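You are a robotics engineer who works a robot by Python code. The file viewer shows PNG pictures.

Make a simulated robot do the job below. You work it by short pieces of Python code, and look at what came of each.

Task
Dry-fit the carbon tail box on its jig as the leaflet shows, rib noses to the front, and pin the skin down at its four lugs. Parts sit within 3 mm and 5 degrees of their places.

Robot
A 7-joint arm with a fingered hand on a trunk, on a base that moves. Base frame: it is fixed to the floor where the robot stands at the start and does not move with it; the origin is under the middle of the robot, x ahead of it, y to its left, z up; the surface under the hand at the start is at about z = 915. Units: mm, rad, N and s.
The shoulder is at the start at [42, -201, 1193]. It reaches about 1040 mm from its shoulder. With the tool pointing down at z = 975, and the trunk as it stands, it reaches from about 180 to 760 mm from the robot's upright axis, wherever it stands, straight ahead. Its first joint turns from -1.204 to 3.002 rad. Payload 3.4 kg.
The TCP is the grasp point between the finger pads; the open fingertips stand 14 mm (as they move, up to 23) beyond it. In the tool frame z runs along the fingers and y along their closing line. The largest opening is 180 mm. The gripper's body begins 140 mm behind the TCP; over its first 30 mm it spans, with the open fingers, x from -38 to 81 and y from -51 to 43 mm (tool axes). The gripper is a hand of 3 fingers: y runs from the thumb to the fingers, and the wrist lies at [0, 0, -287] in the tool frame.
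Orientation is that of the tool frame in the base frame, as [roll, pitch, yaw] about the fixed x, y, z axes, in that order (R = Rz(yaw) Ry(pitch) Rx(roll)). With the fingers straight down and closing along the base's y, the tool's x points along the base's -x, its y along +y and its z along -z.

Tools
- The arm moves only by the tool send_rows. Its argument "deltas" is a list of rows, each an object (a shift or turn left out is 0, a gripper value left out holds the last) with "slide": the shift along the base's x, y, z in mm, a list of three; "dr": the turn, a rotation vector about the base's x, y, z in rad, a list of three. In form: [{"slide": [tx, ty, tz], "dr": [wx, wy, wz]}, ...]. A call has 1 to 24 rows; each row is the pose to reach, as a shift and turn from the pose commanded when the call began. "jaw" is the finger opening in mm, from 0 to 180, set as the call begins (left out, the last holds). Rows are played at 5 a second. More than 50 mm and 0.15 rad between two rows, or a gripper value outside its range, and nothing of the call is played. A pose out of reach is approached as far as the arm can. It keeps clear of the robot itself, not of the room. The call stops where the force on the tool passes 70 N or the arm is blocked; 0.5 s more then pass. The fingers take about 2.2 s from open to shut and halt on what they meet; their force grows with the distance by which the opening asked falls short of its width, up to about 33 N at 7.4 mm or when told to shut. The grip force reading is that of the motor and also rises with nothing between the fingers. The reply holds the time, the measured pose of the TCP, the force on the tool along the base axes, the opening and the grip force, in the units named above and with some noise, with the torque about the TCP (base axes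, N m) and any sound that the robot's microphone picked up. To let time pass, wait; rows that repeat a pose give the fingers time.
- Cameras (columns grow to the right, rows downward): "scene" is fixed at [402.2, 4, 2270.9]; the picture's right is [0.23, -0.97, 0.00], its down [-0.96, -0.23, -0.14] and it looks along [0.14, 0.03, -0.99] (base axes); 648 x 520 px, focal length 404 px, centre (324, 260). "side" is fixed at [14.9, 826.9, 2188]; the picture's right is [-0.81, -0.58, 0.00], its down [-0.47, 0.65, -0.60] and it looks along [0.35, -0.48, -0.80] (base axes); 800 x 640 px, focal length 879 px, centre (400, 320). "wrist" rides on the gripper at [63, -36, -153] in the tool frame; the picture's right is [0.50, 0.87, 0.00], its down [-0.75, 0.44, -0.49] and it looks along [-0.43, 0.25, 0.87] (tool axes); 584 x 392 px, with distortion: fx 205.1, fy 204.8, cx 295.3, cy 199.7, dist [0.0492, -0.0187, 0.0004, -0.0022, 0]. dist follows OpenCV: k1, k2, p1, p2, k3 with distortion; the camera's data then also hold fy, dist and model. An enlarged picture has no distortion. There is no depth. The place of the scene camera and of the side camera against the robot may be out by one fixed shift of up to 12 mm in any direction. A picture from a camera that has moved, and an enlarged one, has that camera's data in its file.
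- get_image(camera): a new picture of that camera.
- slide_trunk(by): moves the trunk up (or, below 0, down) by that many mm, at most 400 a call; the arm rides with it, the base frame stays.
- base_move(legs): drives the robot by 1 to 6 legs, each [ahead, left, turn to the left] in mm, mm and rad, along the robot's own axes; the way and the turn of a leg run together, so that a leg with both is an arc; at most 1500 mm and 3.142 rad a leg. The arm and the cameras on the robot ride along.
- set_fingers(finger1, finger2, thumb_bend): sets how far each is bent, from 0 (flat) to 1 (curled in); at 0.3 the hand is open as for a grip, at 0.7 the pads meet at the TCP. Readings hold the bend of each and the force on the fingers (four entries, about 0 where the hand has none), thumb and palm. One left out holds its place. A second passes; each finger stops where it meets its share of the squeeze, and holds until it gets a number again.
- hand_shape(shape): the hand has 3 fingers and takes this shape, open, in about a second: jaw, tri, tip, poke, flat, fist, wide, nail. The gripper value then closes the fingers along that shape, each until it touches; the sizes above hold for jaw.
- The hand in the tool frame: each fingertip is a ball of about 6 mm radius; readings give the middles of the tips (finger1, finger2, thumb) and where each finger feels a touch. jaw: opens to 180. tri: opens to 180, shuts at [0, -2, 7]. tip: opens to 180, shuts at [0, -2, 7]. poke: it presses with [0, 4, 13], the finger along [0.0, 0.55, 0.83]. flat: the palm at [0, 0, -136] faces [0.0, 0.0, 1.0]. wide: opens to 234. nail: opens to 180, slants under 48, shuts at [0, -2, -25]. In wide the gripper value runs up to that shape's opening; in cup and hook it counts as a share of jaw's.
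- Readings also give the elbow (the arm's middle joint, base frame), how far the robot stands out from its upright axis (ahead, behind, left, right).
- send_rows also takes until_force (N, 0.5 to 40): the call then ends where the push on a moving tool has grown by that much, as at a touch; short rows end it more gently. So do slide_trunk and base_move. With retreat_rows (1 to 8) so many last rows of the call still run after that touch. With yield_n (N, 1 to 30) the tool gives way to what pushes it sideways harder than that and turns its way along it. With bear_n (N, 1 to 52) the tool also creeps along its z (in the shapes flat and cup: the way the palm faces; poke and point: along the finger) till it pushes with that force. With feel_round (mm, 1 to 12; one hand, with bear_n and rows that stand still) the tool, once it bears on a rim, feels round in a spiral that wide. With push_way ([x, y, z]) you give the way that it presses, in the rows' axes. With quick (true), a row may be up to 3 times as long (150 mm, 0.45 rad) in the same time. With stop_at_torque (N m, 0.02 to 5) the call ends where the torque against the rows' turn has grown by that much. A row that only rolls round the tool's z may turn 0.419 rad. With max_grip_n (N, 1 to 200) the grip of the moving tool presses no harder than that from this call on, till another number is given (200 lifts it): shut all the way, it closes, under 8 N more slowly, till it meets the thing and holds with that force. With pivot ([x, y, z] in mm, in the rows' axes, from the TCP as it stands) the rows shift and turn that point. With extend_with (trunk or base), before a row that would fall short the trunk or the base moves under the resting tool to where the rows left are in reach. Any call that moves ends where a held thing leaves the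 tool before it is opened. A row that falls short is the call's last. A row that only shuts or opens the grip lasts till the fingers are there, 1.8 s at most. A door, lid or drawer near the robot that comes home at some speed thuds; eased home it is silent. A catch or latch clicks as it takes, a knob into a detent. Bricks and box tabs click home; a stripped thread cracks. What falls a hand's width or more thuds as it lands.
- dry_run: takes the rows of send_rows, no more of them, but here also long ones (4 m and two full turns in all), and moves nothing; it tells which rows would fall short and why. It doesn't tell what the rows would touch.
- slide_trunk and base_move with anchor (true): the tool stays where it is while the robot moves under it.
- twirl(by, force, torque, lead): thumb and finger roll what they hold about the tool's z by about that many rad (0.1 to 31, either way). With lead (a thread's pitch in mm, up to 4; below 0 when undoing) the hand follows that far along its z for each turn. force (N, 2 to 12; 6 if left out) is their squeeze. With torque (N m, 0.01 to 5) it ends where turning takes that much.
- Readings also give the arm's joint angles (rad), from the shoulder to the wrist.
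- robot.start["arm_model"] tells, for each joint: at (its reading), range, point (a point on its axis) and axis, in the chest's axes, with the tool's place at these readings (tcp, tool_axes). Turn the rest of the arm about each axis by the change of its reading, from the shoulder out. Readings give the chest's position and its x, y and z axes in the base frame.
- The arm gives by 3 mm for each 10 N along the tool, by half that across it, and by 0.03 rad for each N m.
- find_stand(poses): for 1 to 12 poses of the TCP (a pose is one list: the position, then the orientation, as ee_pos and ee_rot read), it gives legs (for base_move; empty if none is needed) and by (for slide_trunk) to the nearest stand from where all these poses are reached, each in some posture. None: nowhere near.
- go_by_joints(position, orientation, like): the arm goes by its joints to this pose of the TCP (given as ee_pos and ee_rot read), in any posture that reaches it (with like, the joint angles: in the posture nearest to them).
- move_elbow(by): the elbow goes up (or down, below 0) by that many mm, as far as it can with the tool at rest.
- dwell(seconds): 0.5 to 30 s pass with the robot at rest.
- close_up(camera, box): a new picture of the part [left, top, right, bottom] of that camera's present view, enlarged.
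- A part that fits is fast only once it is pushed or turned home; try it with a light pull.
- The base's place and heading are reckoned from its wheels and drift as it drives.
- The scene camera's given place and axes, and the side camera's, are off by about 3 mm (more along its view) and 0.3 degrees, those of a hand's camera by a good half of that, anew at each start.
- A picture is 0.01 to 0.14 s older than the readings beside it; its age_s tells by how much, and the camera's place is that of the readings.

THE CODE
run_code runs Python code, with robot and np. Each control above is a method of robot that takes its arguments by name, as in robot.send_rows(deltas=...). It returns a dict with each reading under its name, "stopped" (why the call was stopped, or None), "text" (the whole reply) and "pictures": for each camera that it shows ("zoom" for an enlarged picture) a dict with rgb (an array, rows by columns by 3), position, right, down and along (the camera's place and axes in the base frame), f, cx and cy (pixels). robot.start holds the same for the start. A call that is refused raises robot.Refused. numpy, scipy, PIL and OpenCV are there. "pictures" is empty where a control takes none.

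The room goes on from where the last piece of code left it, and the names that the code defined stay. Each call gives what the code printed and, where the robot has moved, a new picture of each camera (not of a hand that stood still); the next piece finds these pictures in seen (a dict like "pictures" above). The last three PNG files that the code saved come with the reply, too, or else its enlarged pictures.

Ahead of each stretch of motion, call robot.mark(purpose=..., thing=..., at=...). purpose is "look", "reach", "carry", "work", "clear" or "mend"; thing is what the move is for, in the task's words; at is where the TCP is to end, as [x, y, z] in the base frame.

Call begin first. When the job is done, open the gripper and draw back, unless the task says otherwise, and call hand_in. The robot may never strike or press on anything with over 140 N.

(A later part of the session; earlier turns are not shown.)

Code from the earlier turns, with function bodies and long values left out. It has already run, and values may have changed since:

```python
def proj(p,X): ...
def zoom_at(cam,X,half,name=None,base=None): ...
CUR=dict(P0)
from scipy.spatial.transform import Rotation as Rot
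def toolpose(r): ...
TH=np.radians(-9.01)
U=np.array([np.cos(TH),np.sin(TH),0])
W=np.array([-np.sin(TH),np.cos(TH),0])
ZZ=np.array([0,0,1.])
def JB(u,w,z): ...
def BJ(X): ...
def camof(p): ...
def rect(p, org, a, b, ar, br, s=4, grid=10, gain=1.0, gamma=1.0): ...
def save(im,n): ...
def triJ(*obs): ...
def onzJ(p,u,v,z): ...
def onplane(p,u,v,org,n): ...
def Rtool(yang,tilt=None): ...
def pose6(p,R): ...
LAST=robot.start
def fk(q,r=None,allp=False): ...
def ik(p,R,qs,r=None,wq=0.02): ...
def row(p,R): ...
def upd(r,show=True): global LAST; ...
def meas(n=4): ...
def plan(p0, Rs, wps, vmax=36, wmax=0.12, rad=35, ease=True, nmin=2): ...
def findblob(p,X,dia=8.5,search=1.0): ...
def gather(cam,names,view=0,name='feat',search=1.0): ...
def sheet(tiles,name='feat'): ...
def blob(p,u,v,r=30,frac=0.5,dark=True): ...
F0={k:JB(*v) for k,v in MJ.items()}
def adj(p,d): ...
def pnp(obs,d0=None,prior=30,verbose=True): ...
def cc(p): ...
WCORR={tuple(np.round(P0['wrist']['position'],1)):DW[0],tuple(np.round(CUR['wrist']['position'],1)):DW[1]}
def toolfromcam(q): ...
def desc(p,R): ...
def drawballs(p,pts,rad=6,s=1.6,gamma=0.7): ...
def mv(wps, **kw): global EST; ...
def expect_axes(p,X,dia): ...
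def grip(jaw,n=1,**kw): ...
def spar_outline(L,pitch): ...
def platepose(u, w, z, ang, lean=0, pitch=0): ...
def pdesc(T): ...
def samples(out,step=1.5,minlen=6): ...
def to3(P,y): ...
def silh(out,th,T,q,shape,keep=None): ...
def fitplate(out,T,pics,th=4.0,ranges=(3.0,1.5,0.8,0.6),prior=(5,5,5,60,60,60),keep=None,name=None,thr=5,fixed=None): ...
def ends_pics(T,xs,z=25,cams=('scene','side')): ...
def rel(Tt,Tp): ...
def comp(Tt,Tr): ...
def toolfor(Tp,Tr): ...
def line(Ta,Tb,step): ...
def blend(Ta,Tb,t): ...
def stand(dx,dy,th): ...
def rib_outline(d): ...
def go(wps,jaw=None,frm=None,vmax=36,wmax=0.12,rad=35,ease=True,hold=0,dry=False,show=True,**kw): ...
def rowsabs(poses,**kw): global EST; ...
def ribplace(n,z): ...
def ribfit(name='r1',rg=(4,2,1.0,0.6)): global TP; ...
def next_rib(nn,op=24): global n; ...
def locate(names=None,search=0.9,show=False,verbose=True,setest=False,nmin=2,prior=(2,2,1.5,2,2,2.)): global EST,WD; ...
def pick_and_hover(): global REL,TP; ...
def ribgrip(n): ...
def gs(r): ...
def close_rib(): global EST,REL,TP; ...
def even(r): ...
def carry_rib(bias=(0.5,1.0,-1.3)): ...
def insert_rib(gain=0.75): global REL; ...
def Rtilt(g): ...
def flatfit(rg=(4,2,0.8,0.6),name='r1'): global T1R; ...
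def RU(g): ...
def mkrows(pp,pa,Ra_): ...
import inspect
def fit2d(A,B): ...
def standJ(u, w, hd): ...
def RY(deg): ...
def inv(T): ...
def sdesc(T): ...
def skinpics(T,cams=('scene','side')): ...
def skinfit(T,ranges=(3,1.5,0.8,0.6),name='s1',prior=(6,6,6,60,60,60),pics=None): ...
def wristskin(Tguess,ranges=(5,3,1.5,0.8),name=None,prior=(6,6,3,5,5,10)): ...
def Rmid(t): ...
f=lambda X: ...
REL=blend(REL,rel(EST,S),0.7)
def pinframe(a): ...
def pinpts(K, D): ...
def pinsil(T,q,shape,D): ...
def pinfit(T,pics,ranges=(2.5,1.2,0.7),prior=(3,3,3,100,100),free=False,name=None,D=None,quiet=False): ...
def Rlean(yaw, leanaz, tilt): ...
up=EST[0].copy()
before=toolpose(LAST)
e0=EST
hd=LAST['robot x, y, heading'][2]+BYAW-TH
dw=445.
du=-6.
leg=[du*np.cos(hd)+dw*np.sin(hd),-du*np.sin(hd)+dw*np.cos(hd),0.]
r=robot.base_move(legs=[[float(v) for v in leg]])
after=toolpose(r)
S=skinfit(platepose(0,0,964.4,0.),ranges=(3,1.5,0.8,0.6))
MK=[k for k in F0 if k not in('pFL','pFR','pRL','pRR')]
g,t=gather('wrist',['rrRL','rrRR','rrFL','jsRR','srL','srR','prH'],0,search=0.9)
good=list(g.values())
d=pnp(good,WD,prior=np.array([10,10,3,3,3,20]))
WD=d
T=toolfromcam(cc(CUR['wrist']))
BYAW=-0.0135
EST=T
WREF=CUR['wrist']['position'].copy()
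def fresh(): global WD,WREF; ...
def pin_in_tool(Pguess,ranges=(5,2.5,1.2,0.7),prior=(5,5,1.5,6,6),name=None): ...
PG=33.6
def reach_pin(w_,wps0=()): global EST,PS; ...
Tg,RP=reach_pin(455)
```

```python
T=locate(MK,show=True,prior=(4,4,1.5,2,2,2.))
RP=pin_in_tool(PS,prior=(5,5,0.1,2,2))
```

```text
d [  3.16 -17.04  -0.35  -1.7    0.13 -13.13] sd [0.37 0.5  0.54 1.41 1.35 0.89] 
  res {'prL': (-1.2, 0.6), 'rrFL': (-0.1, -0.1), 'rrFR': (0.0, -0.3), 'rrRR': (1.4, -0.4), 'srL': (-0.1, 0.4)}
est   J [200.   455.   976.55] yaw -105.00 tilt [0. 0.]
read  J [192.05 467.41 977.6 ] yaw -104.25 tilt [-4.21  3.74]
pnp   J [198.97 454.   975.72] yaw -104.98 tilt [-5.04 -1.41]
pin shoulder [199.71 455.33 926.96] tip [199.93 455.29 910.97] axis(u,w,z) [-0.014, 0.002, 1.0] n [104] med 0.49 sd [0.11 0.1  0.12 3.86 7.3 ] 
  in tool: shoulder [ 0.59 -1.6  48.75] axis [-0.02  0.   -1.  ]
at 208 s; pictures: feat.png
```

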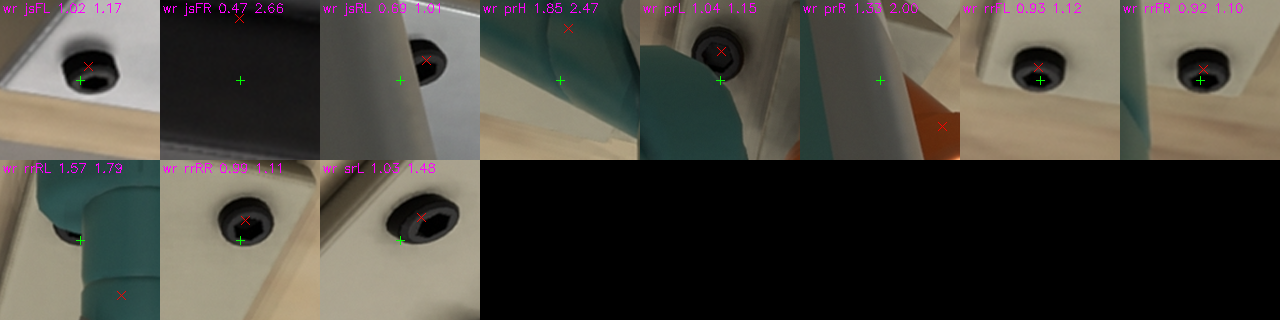

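```python
def take_pin(T,gain=0.8):
    global EST,REL,PP
    if T is not None: EST=blend(EST,T,gain)
    r=rowsabs(line(EST,Tg,4.2),until_force=4)
    if r['stopped']: gs(r);return False
    r=robot.send_rows(deltas=[{'slide':[0,0,0]}]*2,jaw=0,max_grip_n=8);upd(r,False);gs(r)
    if r['finger forces'][4]<5:
        r=robot.dwell(seconds=0.6);upd(r,False);gs(r)
    fresh()
    PP=pinfit(PS,[zoom_at('wrist',PS[0]+[0,0,18],48),zoom_at('side',PS[0]+[0,0,18],66)],prior=(2,2,0.5,60,60),name='a')
    REL=rel(EST,PP);print('rel',REL[0],REL[1][:,2].round(3));return True
WD=WCORR[tuple(np.round(CUR['wrist']['position'],1))]
take_pin(T)
```

```text
t 209.8 stop None | tcpJ [192.28 469.17 962.3 ] yawJ -104.25 tilt(u,w) mrad [ 1.05 -3.97] | F [0.5, 1.0, -0.3] M [0.0, 0.01, 0.02] | open 30.9 gf 0.1
t 211.1 open 15.5 gf 8.4 tips [[10.7, 6.6, 7.6], [-10.7, 6.1, 7.6], [-0.3, -13.8, 5.6]] ff [6.9, 6.8, 0.0, 0.0, 7.0, 0.1] touch [[6.9, 4.2, 6.4], [-7.0, 3.9, 6.5], [-0.3, -8.0, 7.1]] F [0.1, 0.5, -0.8]
pin shoulder [200.71 455.64 927.3 ] tip [200.9  455.75 911.3 ] axis(u,w,z) [-0.012, -0.007, 1.0] n [48, 67] med 0.47 sd [0.16 0.1  0.23 6.91 8.57] 
rel [ 0.52 -0.8  33.25] [-0.01  0.01 -1.  ]
at 211 s; pictures: scene, wrist, side, a.png
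```

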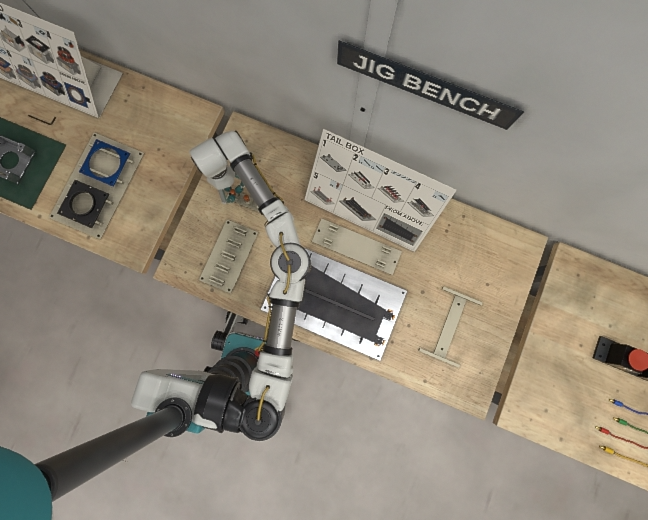

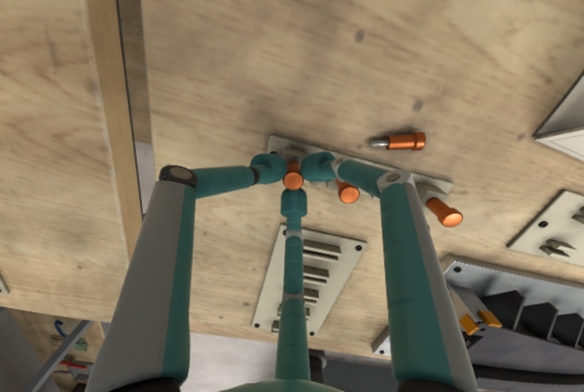

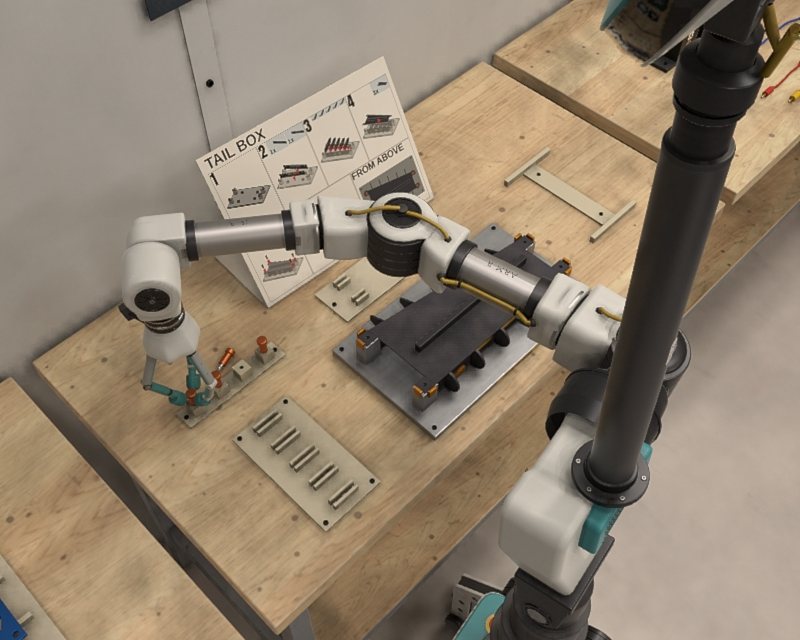

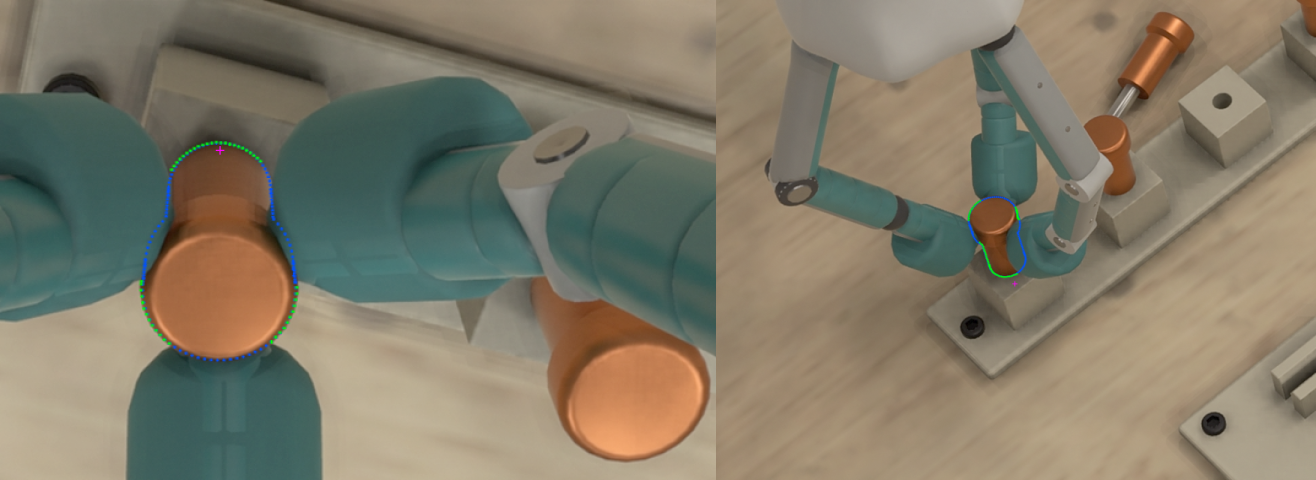

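```python
ZL=967.2
HP={'FL':(-64.9,178.1),'FR':(-65,-177.9),'RL':(70.05,178.1),'RR':(20,-177.9)}
def pinpose(k,z,like):
    # pin upright with its shoulder at height z over hole k, keeping the roll of 'like'
    a=like[1][:,2];ax=np.cross(a,ZZ);s=np.linalg.norm(ax)
    R=Rot.from_rotvec(ax/max(s,1e-9)*np.arctan2(s,a@ZZ)).as_matrix()@like[1]
    return JB(*HP[k],z),R
def measure_pin(name='a',rg=(4,2,1.0,0.7),prior=(4,4,2,50,50),cams=('wrist','side','scene')):
    global PP,WD
    fresh();T=locate(MK,prior=(5,5,1.5,2,2,2.),verbose=False,search=1.1)
    if T is not None: WD=WCORR[tuple(np.round(CUR['wrist']['position'],1))]
    G=comp(T if T is not None else EST,REL);X=G[0]+G[1][:,2]*12
    PP=pinfit(G,[zoom_at(c,X,{'wrist':48,'side':66,'scene':54}[c]) for c in cams],ranges=rg,prior=prior,name=name)
    return T
def carry_pin(k):
    global REL,K_
    K_=k;REL=(np.array([0,-0.4,REL[0][2]]),np.diag([1.,-1,-1]))
    Th=toolfor(pinpose(k,ZL+21,comp(EST,REL)),REL)
    robot.mark(purpose='carry',thing='pin',at=[float(v) for v in Th[0]-[0,0,21]])
    e=EST;rows=[(e[0]+[0,0,h],e[1]) for h in (3,9,19)]
    rows+=plan(rows[-1][0],e[1],[(e[0]+[0,0,88],None),(Th[0]+[0,0,38],Th[1]),Th],vmax=42,rad=36)
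    print(len(rows));assert len(rows)<=24
    r=rowsabs(rows);gs(r)
    return measure_pin()
REL0=REL
e=EST;Th=toolfor(pinpose('FR',ZL+21,comp(EST,REL)),REL)
print(3+len(plan(e[0]+[0,0,19],e[1],[(e[0]+[0,0,88],None),(Th[0]+[0,0,38],Th[1]),Th],vmax=42,rad=36)))
```

```text
24
at 211 s; pictures: none, as the robot has not moved
```

```python
T=carry_pin('FR')
```

```text
24
t 217.2 stop None | tcpJ [ -62.85 -169.46 1022.7 ] yawJ -104.25 tilt(u,w) mrad [-0.39 -1.54] | F [-0.3, 0.1, 0.1] M [-0.02, -0.01, -0.01] | open 15.4 gf 7.9
t 217.2 open 15.4 gf 7.9 tips [[10.7, 6.6, 7.6], [-9.7, 4.4, 6.8], [0.0, -14.2, 7.1]] ff [6.9, 6.3, 0.0, 0.1, 7.1, 0.0] touch [[6.6, 4.9, 6.6], [-6.3, 2.7, 6.1], [-0.1, -9.6, 7.0]] F [-0.3, 0.1, 0.1]
locate: too few marks ['stB']
pin shoulder [ -63.94 -179.76  986.61] tip [ -63.65 -180.67  970.64] axis(u,w,z) [-0.018, 0.057, 0.998] n [39, 44, 0] med 0.78 sd [ 0.2   0.19  0.4  14.23 16.15]
at 217 s; pictures: scene, wrist, side, a.png
```

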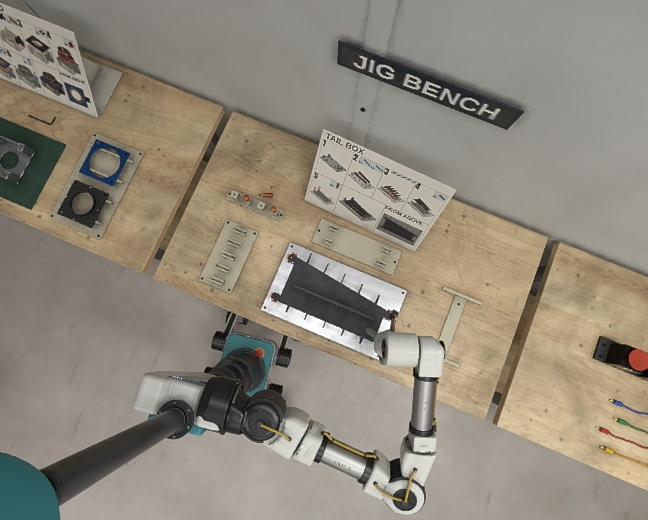

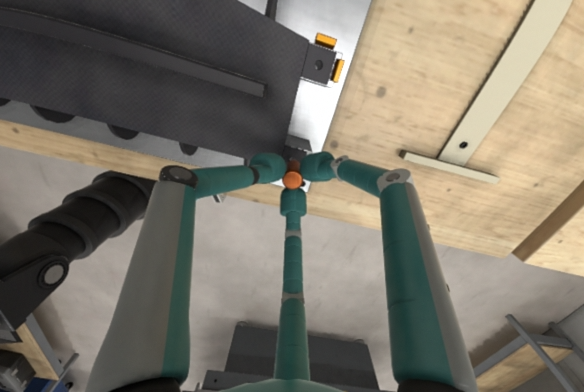

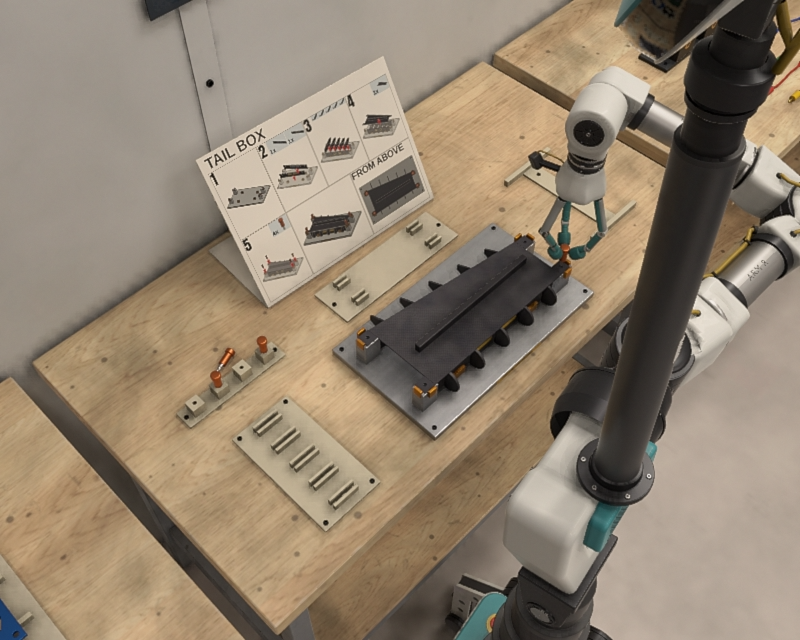

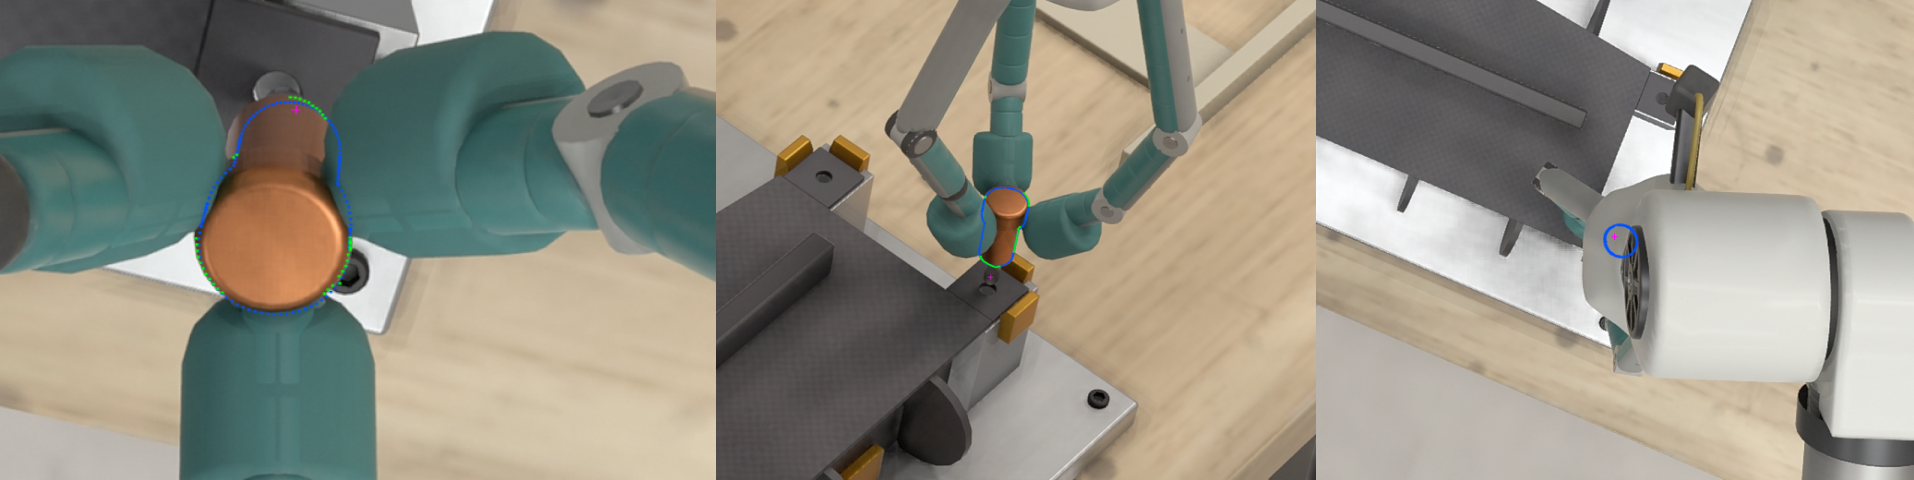

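```python
src=inspect.getsource(pinfit).replace("(fin>0.13)&(fout<0.13)","(fin>0.065)&(fin-fout>0.04)&(fout<0.13)").replace("d[ar,i]>0.012","d[ar,i]>0.008")
exec(src)
SKIN=(S[0].copy(),S[1].copy())
def locate_skin(name='b',prior=(5,5,1.0,2,2,3)):
    global WD
    p=CUR['wrist'];key=tuple(np.round(p['position'],1));q=cc(p);pics=[];used=[]
    for x,y in ((20,-175),(-65,-175),(70,175),(-65,175),(40,-110),(70,100),(-77,-90),(-77,90),(0,166),(55,0)):
        X=SKIN[0]+SKIN[1]@[x,y,0]
        if (X-q['position'])@q['along']<40: continue
        u,v=proj(q,X)[0]
        if 20<u<564 and 10<v<260 and all(np.hypot(u-a,v-b)>60 for a,b in used): used.append((u,v));pics.append(zoom_at('wrist',X,64))
    Sw=skinfit(SKIN,ranges=(4,2,1.0,0.6),pics=pics,prior=prior,name=name)
    d=WCORR.get(key,WD).copy();dR=SKIN[1]@Sw[1].T
    pos=SKIN[0]+dR@(q['position']-Sw[0]);d[:3]=pos-p['position'];d[3:]=(Rot.from_matrix(dR)*Rot.from_rotvec(d[3:]*1e-3)).as_rotvec()*1e3
    WCORR[key]=d;WD=d;T=toolfromcam(cc(p));print('d',d,'tool',desc(*T),'| est',desc(*EST));return T
T=locate_skin()
G=comp(T,REL);X=G[0]+G[1][:,2]*12
PP=pinfit(G,[zoom_at(c,X,{'wrist':48,'side':66}[c]) for c in ('wrist','side')],ranges=(3,2,1,0.7),prior=(3,3,1.5,50,50),name='a')
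print(rel(T,PP)[0],rel(T,PP)[1][:,2].round(3))
g,t=gather('wrist',['stB','jsFR'],0,search=0.9);sheet(t)
```

```text
n [109, 50, 0, 48, 0] med 0.2 sd [0.21 0.41 0.05 2.14 1.23 4.35]
skin J [  1.47   0.44 964.53] ang 0.10 deg | holes FL [-63.8, 178.3, 964.9] FR [-63.2, -177.7, 964.6] RL [71.2, 178.6, 964.5] RR [21.8, -177.5, 964.3]
d [ -6.67 -12.16  -0.08  -1.6   -0.45 -15.16] tool J [ -65.49 -178.97 1021.51] yaw -104.98 tilt [ 2.43 -3.01] | est J [ -65.1  -178.29 1021.45] yaw -105.00 tilt [0. 0.]
pin shoulder [ -64.63 -178.19  988.51] tip [ -64.46 -178.54  972.51] axis(u,w,z) [-0.011, 0.022, 1.0] n [46, 48] med 0.54 sd [ 0.18  0.14  0.31 10.43 10.75] 
[ 0.53 -1.05 33.  ] [-0.01 -0.02 -1.  ]
at 217 s; pictures: b.png, a.png, feat.png
```

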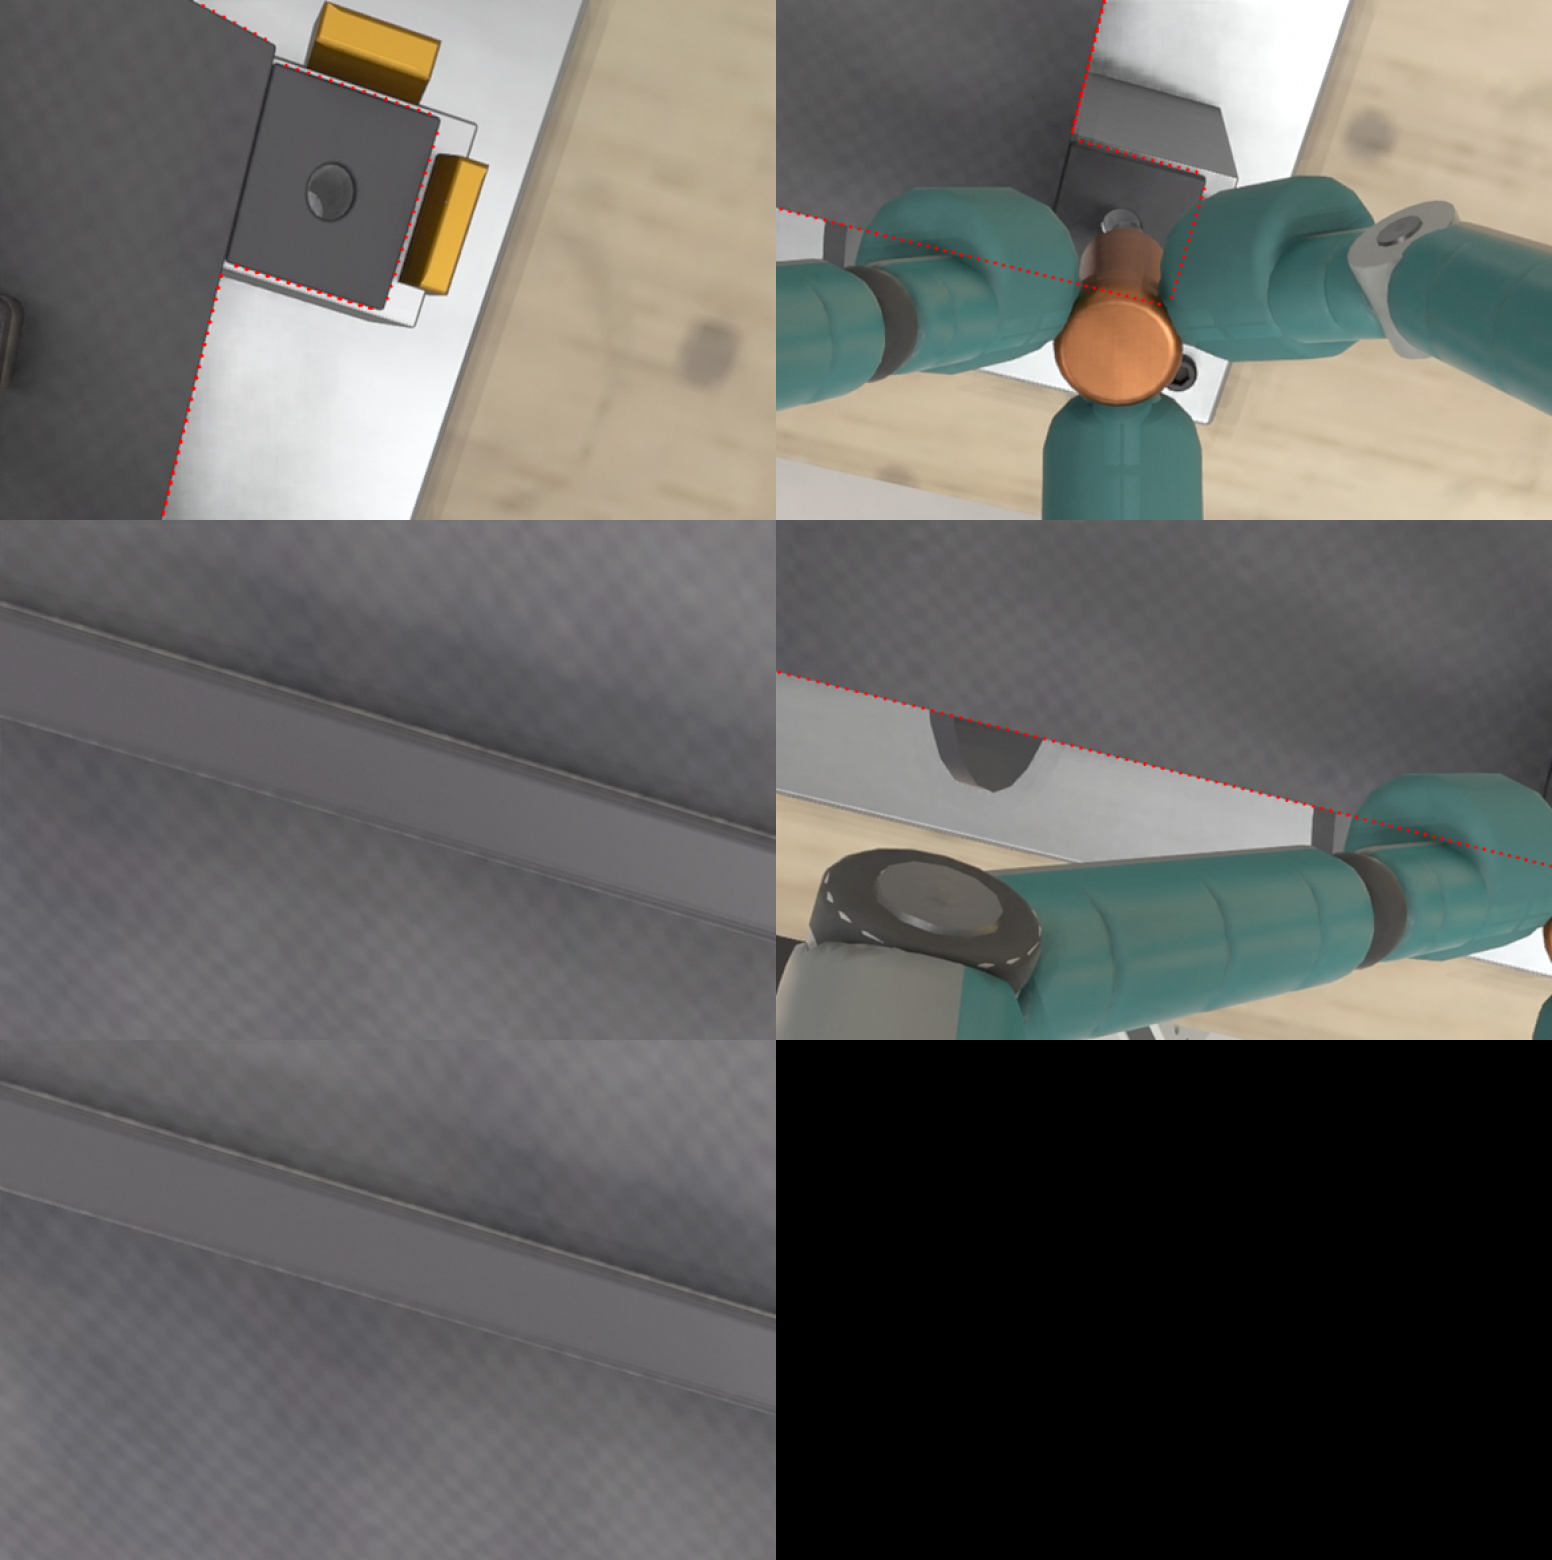

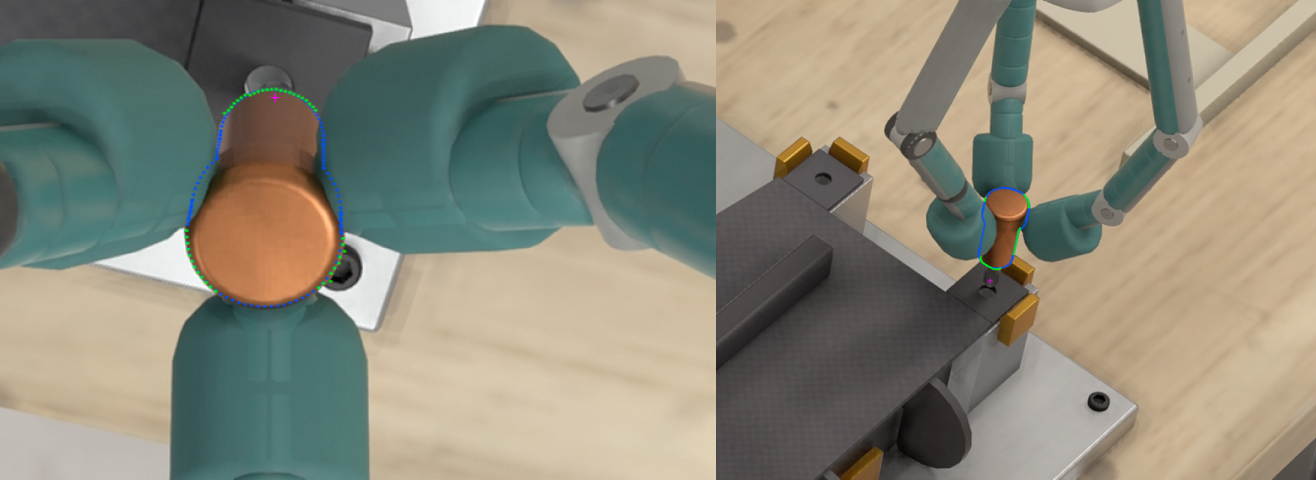

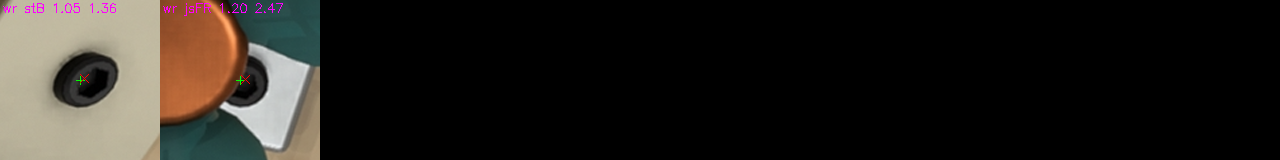

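```python
def insert_pin(gain=0.7,over=2.0,uf=5):
    global PP
    a=PP[1][:,2];tip=PP[0]-16*a;err=JB(*HP[K_],0)-(tip+4*a);err[2]=0
    dz=PP[0][2]-ZL+over;print('err',(err@U).round(2),(err@W).round(2),'dz',dz.round(1))
    e=EST;n_=int(np.ceil((dz-3)/3.6))
    rows=[(e[0]+gain*err*0.7-[0,0,1.2],e[1]),(e[0]+gain*err-[0,0,3],e[1])]+[(e[0]+gain*err-[0,0,3+(dz-3)*(i+1)/n_],e[1]) for i in range(n_)]
    z0=toolpose(LAST)[0][2];r=rowsabs(rows,until_force=uf);gs(r);went=z0-toolpose(r)[0][2];print('went down %.1f'%went)
    G=(PP[0]+gain*err-[0,0,went],PP[1]);fresh()
    PP=pinfit(G,[zoom_at(c,G[0]+[0,0,12],{'wrist':48,'side':66}[c]) for c in ('wrist','side')],ranges=(3,2,1,0.7),prior=(2,2,2,50,50),name='a')
    return r
r=insert_pin();print(r['text'])
```

```text
err -0.49 0.55 dz 23.3
t 219.3 stop stopped in row 8: the force on the tool changed by as much as was asked; the commanded pose now lies on the row's line, as far along as the tool got | tcpJ [ -63.39 -168.64 1006.5 ] yawJ -104.14 tilt(u,w) mrad [-0.39 -1.54] | F [0.5, -1.0, -0.2] M [0.01, -0.03, 0.02] | open 15.5 gf 7.6
t 219.3 open 15.5 gf 7.6 tips [[10.7, 6.6, 7.6], [-9.7, 4.4, 6.8], [0.0, -14.2, 7.1]] ff [7.5, 6.2, 0.1, 0.0, 7.1, 0.1] touch [[7.8, 4.4, 7.1], [-6.6, 3.0, 6.7], [0.0, -10.0, 7.3]] F [0.5, -1.0, -0.2]
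went down 16.2
pin shoulder [ -64.37 -177.22  972.66] tip [ -63.54 -177.68  956.68] axis(u,w,z) [-0.052, 0.029, 0.998] n [50, 44] med 0.82 sd [0.21 0.15 0.45 9.01 9.16] 
time: 219.3
ee_pos: [377.5, -170.1, 1006.5]
ee_rot: [3.14, 0.0, -0.404]
contact_force: [0.5, -1.0, -0.2]
moment: [0.01, -0.03, 0.02]
opening: 15.5
gripper_force: 7.6
shape: jaw
bend: [0.68, 0.68, 0.66]
finger forces: [7.5, 6.2, 0.1, 0.0, 7.1, 0.1]
fingertips: [[10.7, 6.6, 7.6], [-9.7, 4.4, 6.8], [0.0, -14.2, 7.1]]
touch: [[7.8, 4.4, 7.1], [-6.6, 3.0, 6.7], [0.0, -10.0, 7.3]]
joint angles: [1.702, 1.873, -1.353, 2.066, -1.459, 1.827, -0.949]
elbow: [46.0, -269.4, 1203.5]
joints allow a turn about the tool's z of: [3.84, -1.92]
trunk travel left (down, up): [-311.0, 231.0]
robot x, y, heading: [86.7, 309.9, 0.014]
stands out: [383.0, 269.0, 244.0, 648.0]
chest position: [107.3, 300.8, 1203.8]
chest axes: [[0.9979, 0.0135, -0.064], [-0.0131, 0.9999, 0.0062], [0.0641, -0.0054, 0.9979]]
stopped in row 8: the force on the tool changed by as much as was asked; the commanded pose now lies on the row's line, as far along as the tool got
at 219 s; pictures: scene, wrist, side, a.png
```

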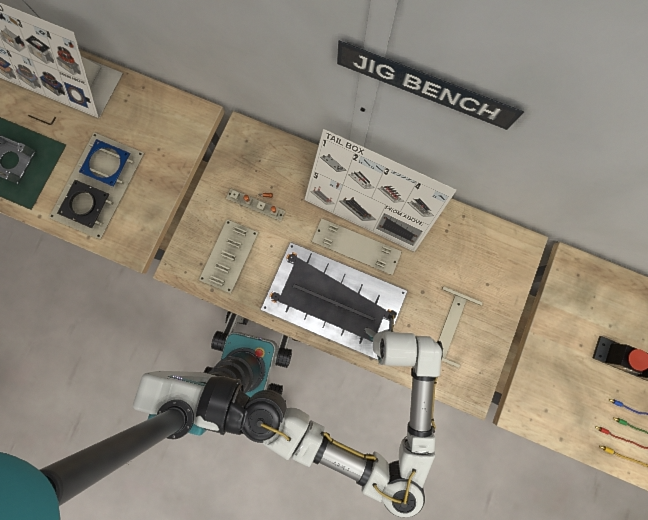

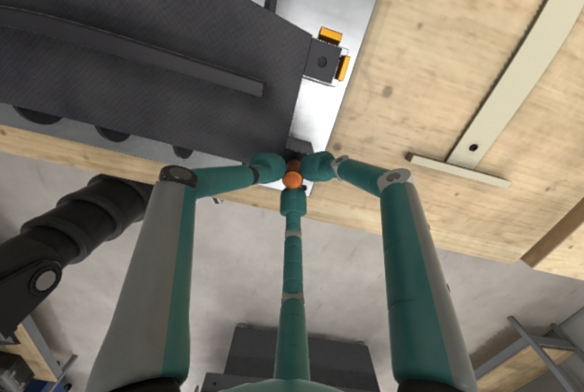

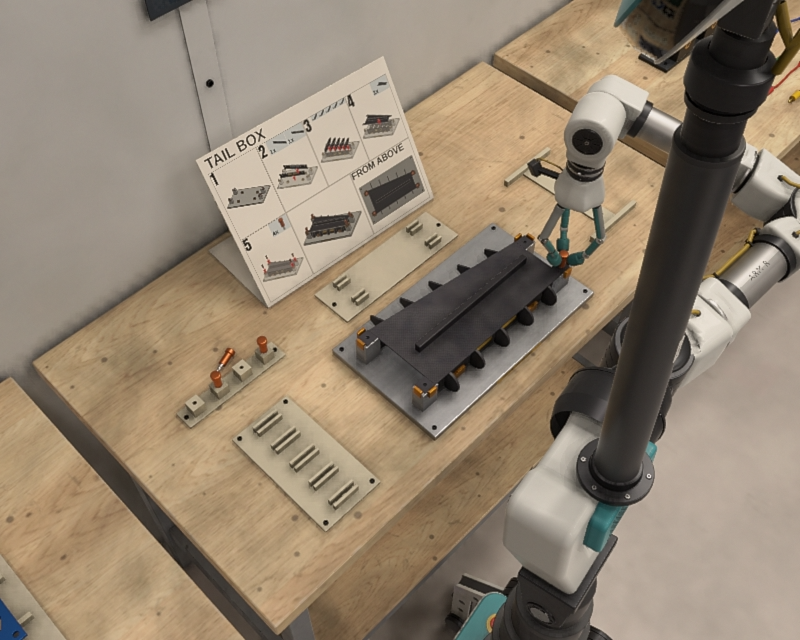

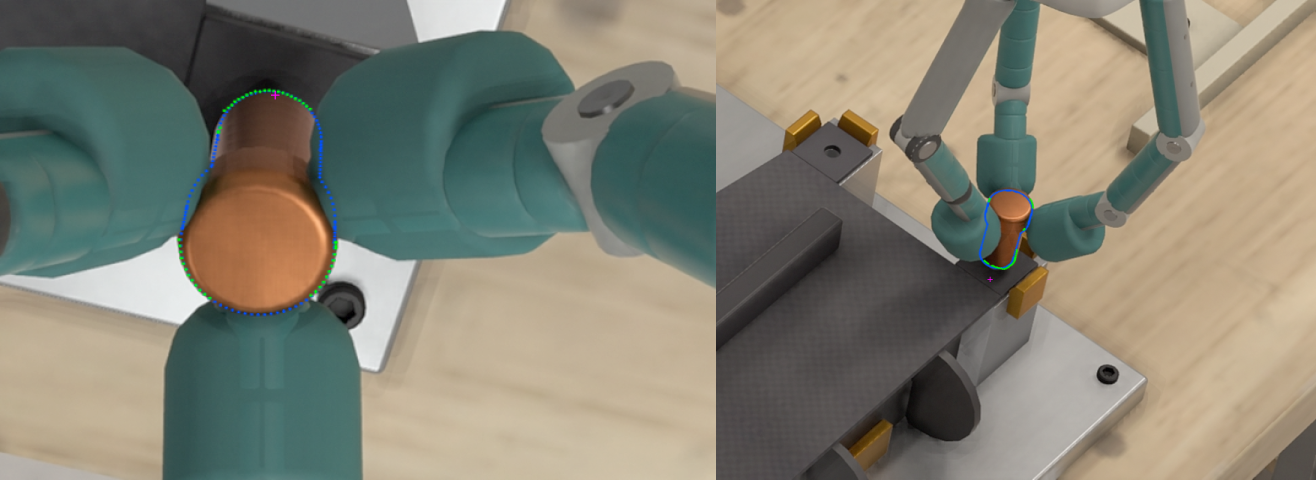

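```python
robot.mark(purpose='work',thing='pin',at=[float(v) for v in EST[0]-[0,0,5.4]])
z0=toolpose(LAST)[0][2];e=EST
r=rowsabs([(e[0]-[0,0,h],e[1]) for h in (1.5,3,4.5,6,7.5,9,10)],until_force=16,jaw=0,max_grip_n=14);gs(r);went=z0-toolpose(r)[0][2];print('went',went)
print(r['text'].split('chest axes')[1])
G=(JB(*HP[K_],PP[0][2]-went),pinframe(ZZ));fresh()
PP=pinfit(G,[zoom_at(c,G[0]+[0,0,12],{'wrist':48,'side':66}[c]) for c in ('wrist','side')],ranges=(3,2,1,0.7),prior=(1,1,3,30,30),name='a')
```

```text
t 221.2 stop None | tcpJ [ -65.46 -167.04 1001.7 ] yawJ -104.25 tilt(u,w) mrad [ 2.99 -4.47] | F [1.4, -1.2, 8.9] M [-0.03, 0.0, 0.0] | open 16.9 gf 14.0
['heard: snap']
t 221.2 open 16.9 gf 14.0 tips [[10.7, 6.6, 7.6], [-9.8, 5.7, 5.4], [0.1, -13.2, 6.0]] ff [15.7, 13.5, 0.0, 0.1, 14.2, 0.0] touch [[8.2, 3.5, 7.1], [-7.5, 4.5, 5.9], [0.3, -9.1, 6.4]] F [1.4, -1.2, 8.9]
went 4.7999999999999545
: [[0.9979, 0.0135, -0.0634], [-0.0131, 0.9999, 0.0055], [0.0635, -0.0047, 0.998]]
heard: snap
pin shoulder [ -64.86 -177.77  968.33] tip [ -64.34 -178.41  952.35] axis(u,w,z) [-0.032, 0.04, 0.999] n [43, 50] med 0.71 sd [ 0.26  0.17  0.42 12.3  13.76]
at 221 s; pictures: scene, wrist, side, a.png
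```

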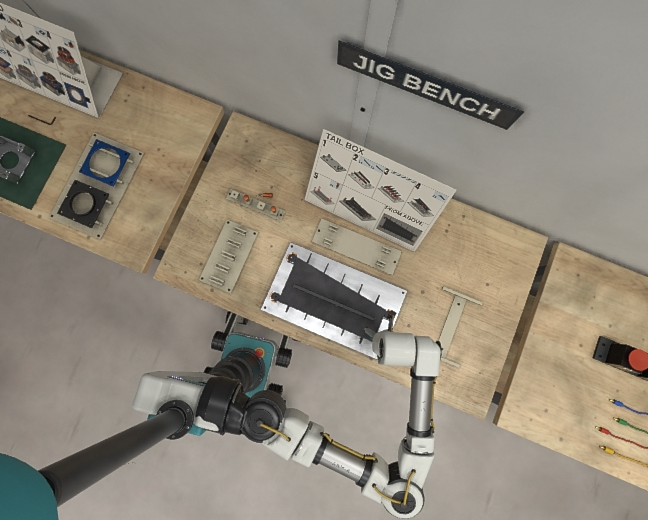

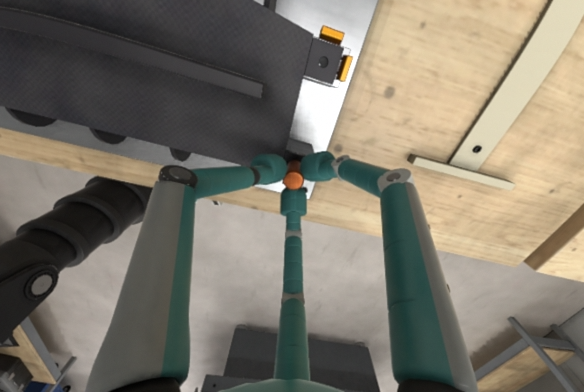

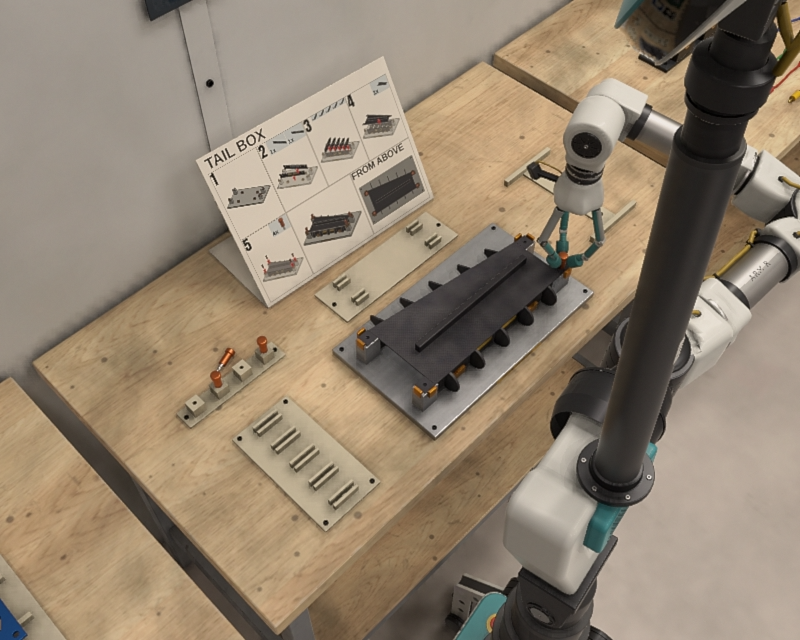

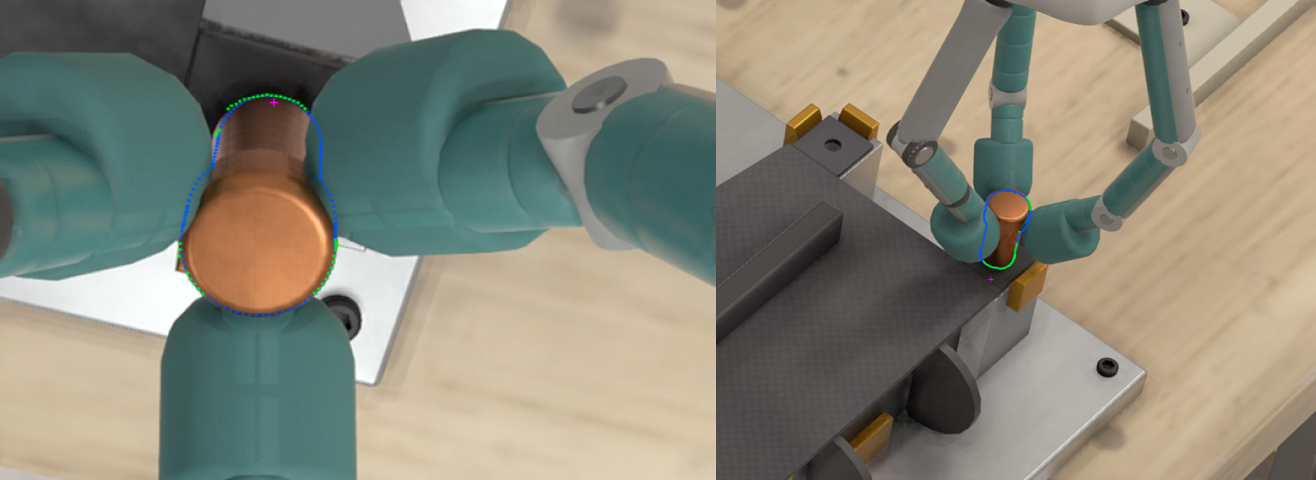

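```python
z0=toolpose(LAST)[0][2];e=EST
r=rowsabs([(e[0]+[0,0,h],e[1]) for h in (3.5,6,7,7)]);gs(r);print('rose',toolpose(r)[0][2]-z0);print(r['text'].split('chest axes')[1])
```

```text
t 222.3 stop None | tcpJ [ -63.95 -167.01 1002.1 ] yawJ -104.14 tilt(u,w) mrad [-0.88 -3.48] | F [1.8, -2.1, -5.9] M [-0.03, 0.0, -0.03] | open 16.5 gf 14.0
t 222.3 open 16.5 gf 14.0 tips [[10.7, 6.6, 7.6], [-9.8, 5.7, 5.4], [0.1, -13.2, 6.0]] ff [12.8, 11.6, 0.0, 0.0, 11.9, 0.0] touch [[7.9, 4.4, 6.7], [-5.9, 4.7, 8.0], [0.1, -9.2, 6.4]] F [1.8, -2.1, -5.9]
rose 0.39999999999997726
: [[0.9978, 0.0135, -0.0643], [-0.0131, 0.9999, 0.0071], [0.0644, -0.0063, 0.9979]]
at 222 s; pictures: scene, wrist, side
```

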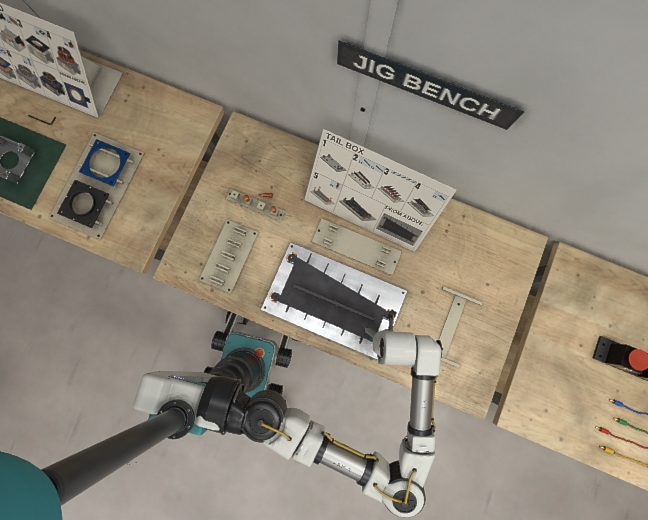

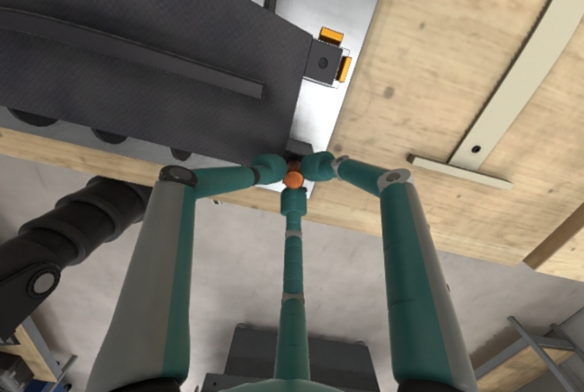

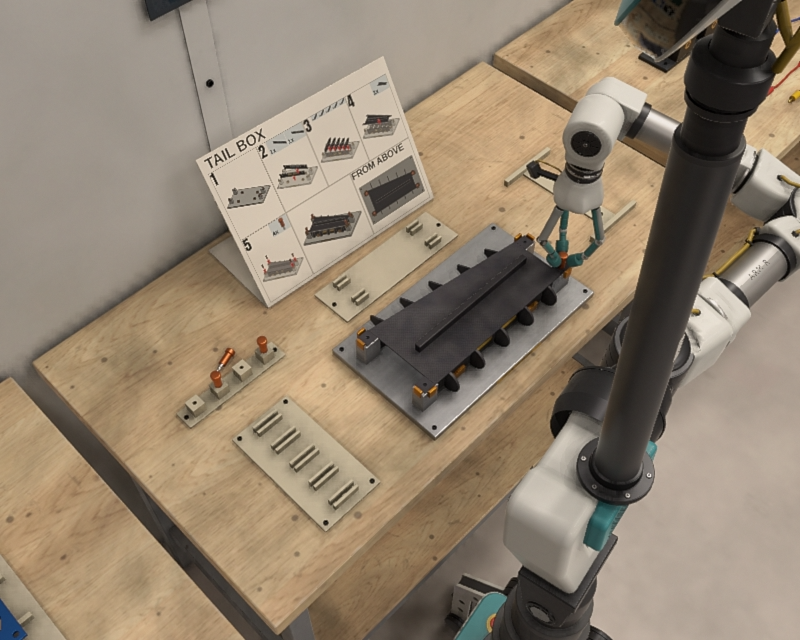

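```python
def next_pin(w_):
    global Tg,T,WD
    robot.mark(purpose='clear',thing='pin',at=[float(v) for v in EST[0]+[0,0,45]])
    grip(31)
    Tg,RP=reach_pin(w_,[(EST[0]+[0,0,48],None)])
    T=locate(MK,prior=(4,4,1.5,2,2,2.),search=1.1,verbose=False)
    if T is not None: WD=WCORR[tuple(np.round(CUR['wrist']['position'],1))]
    return pin_in_tool(PS,prior=(5,5,0.1,2,2),name='a')
src=inspect.getsource(reach_pin).replace("fresh();return Tg,pin_in_tool(PS,name='a')","fresh();return Tg,None").replace("vmax=40","vmax=43");exec(src)
RP=next_pin(405)
```

```text
t 224.9 stop None | tcpJ [ -63.94 -167.1  1002.6 ] yawJ -104.14 tilt(u,w) mrad [-0.39 -1.54] | F [-0.1, 0.7, 0.7] M [0.03, 0.03, -0.02] | open 30.1 gf 0.0
tips [[18.3, 11.4, 7.0], [-18.4, 11.0, 7.2], [0.0, -20.7, 6.6]] ff [0.0, 0.0, 0.0, 0.0, 0.0, 0.0]
[]
t 230.0 stop None | tcpJ [193.16 418.28 979.8 ] yawJ -104.25 tilt(u,w) mrad [-0.39 -1.54] | F [0.3, -0.2, -1.1] M [0.0, -0.02, 0.04] | open 30.8 gf 0.1
est   J [200.   405.   976.55] yaw -105.00 tilt [0. 0.]
read  J [193.16 418.28 979.8 ] yaw -104.25 tilt [-0.39 -1.54]
pnp   J [200.58 404.02 978.74] yaw -104.97 tilt [ 3.24 -1.08]
pin shoulder [200.83 405.39 930.04] tip [200.83 405.39 914.04] axis(u,w,z) [0.0, 0.0, 1.0] n [134] med 0.19 sd [0.29 0.15 0.81 1.86 2.11] 
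  in tool: shoulder [-0.27 -1.4  48.7 ] axis [ 0.  0. -1.]
at 230 s; pictures: scene, wrist, side, a.png
```

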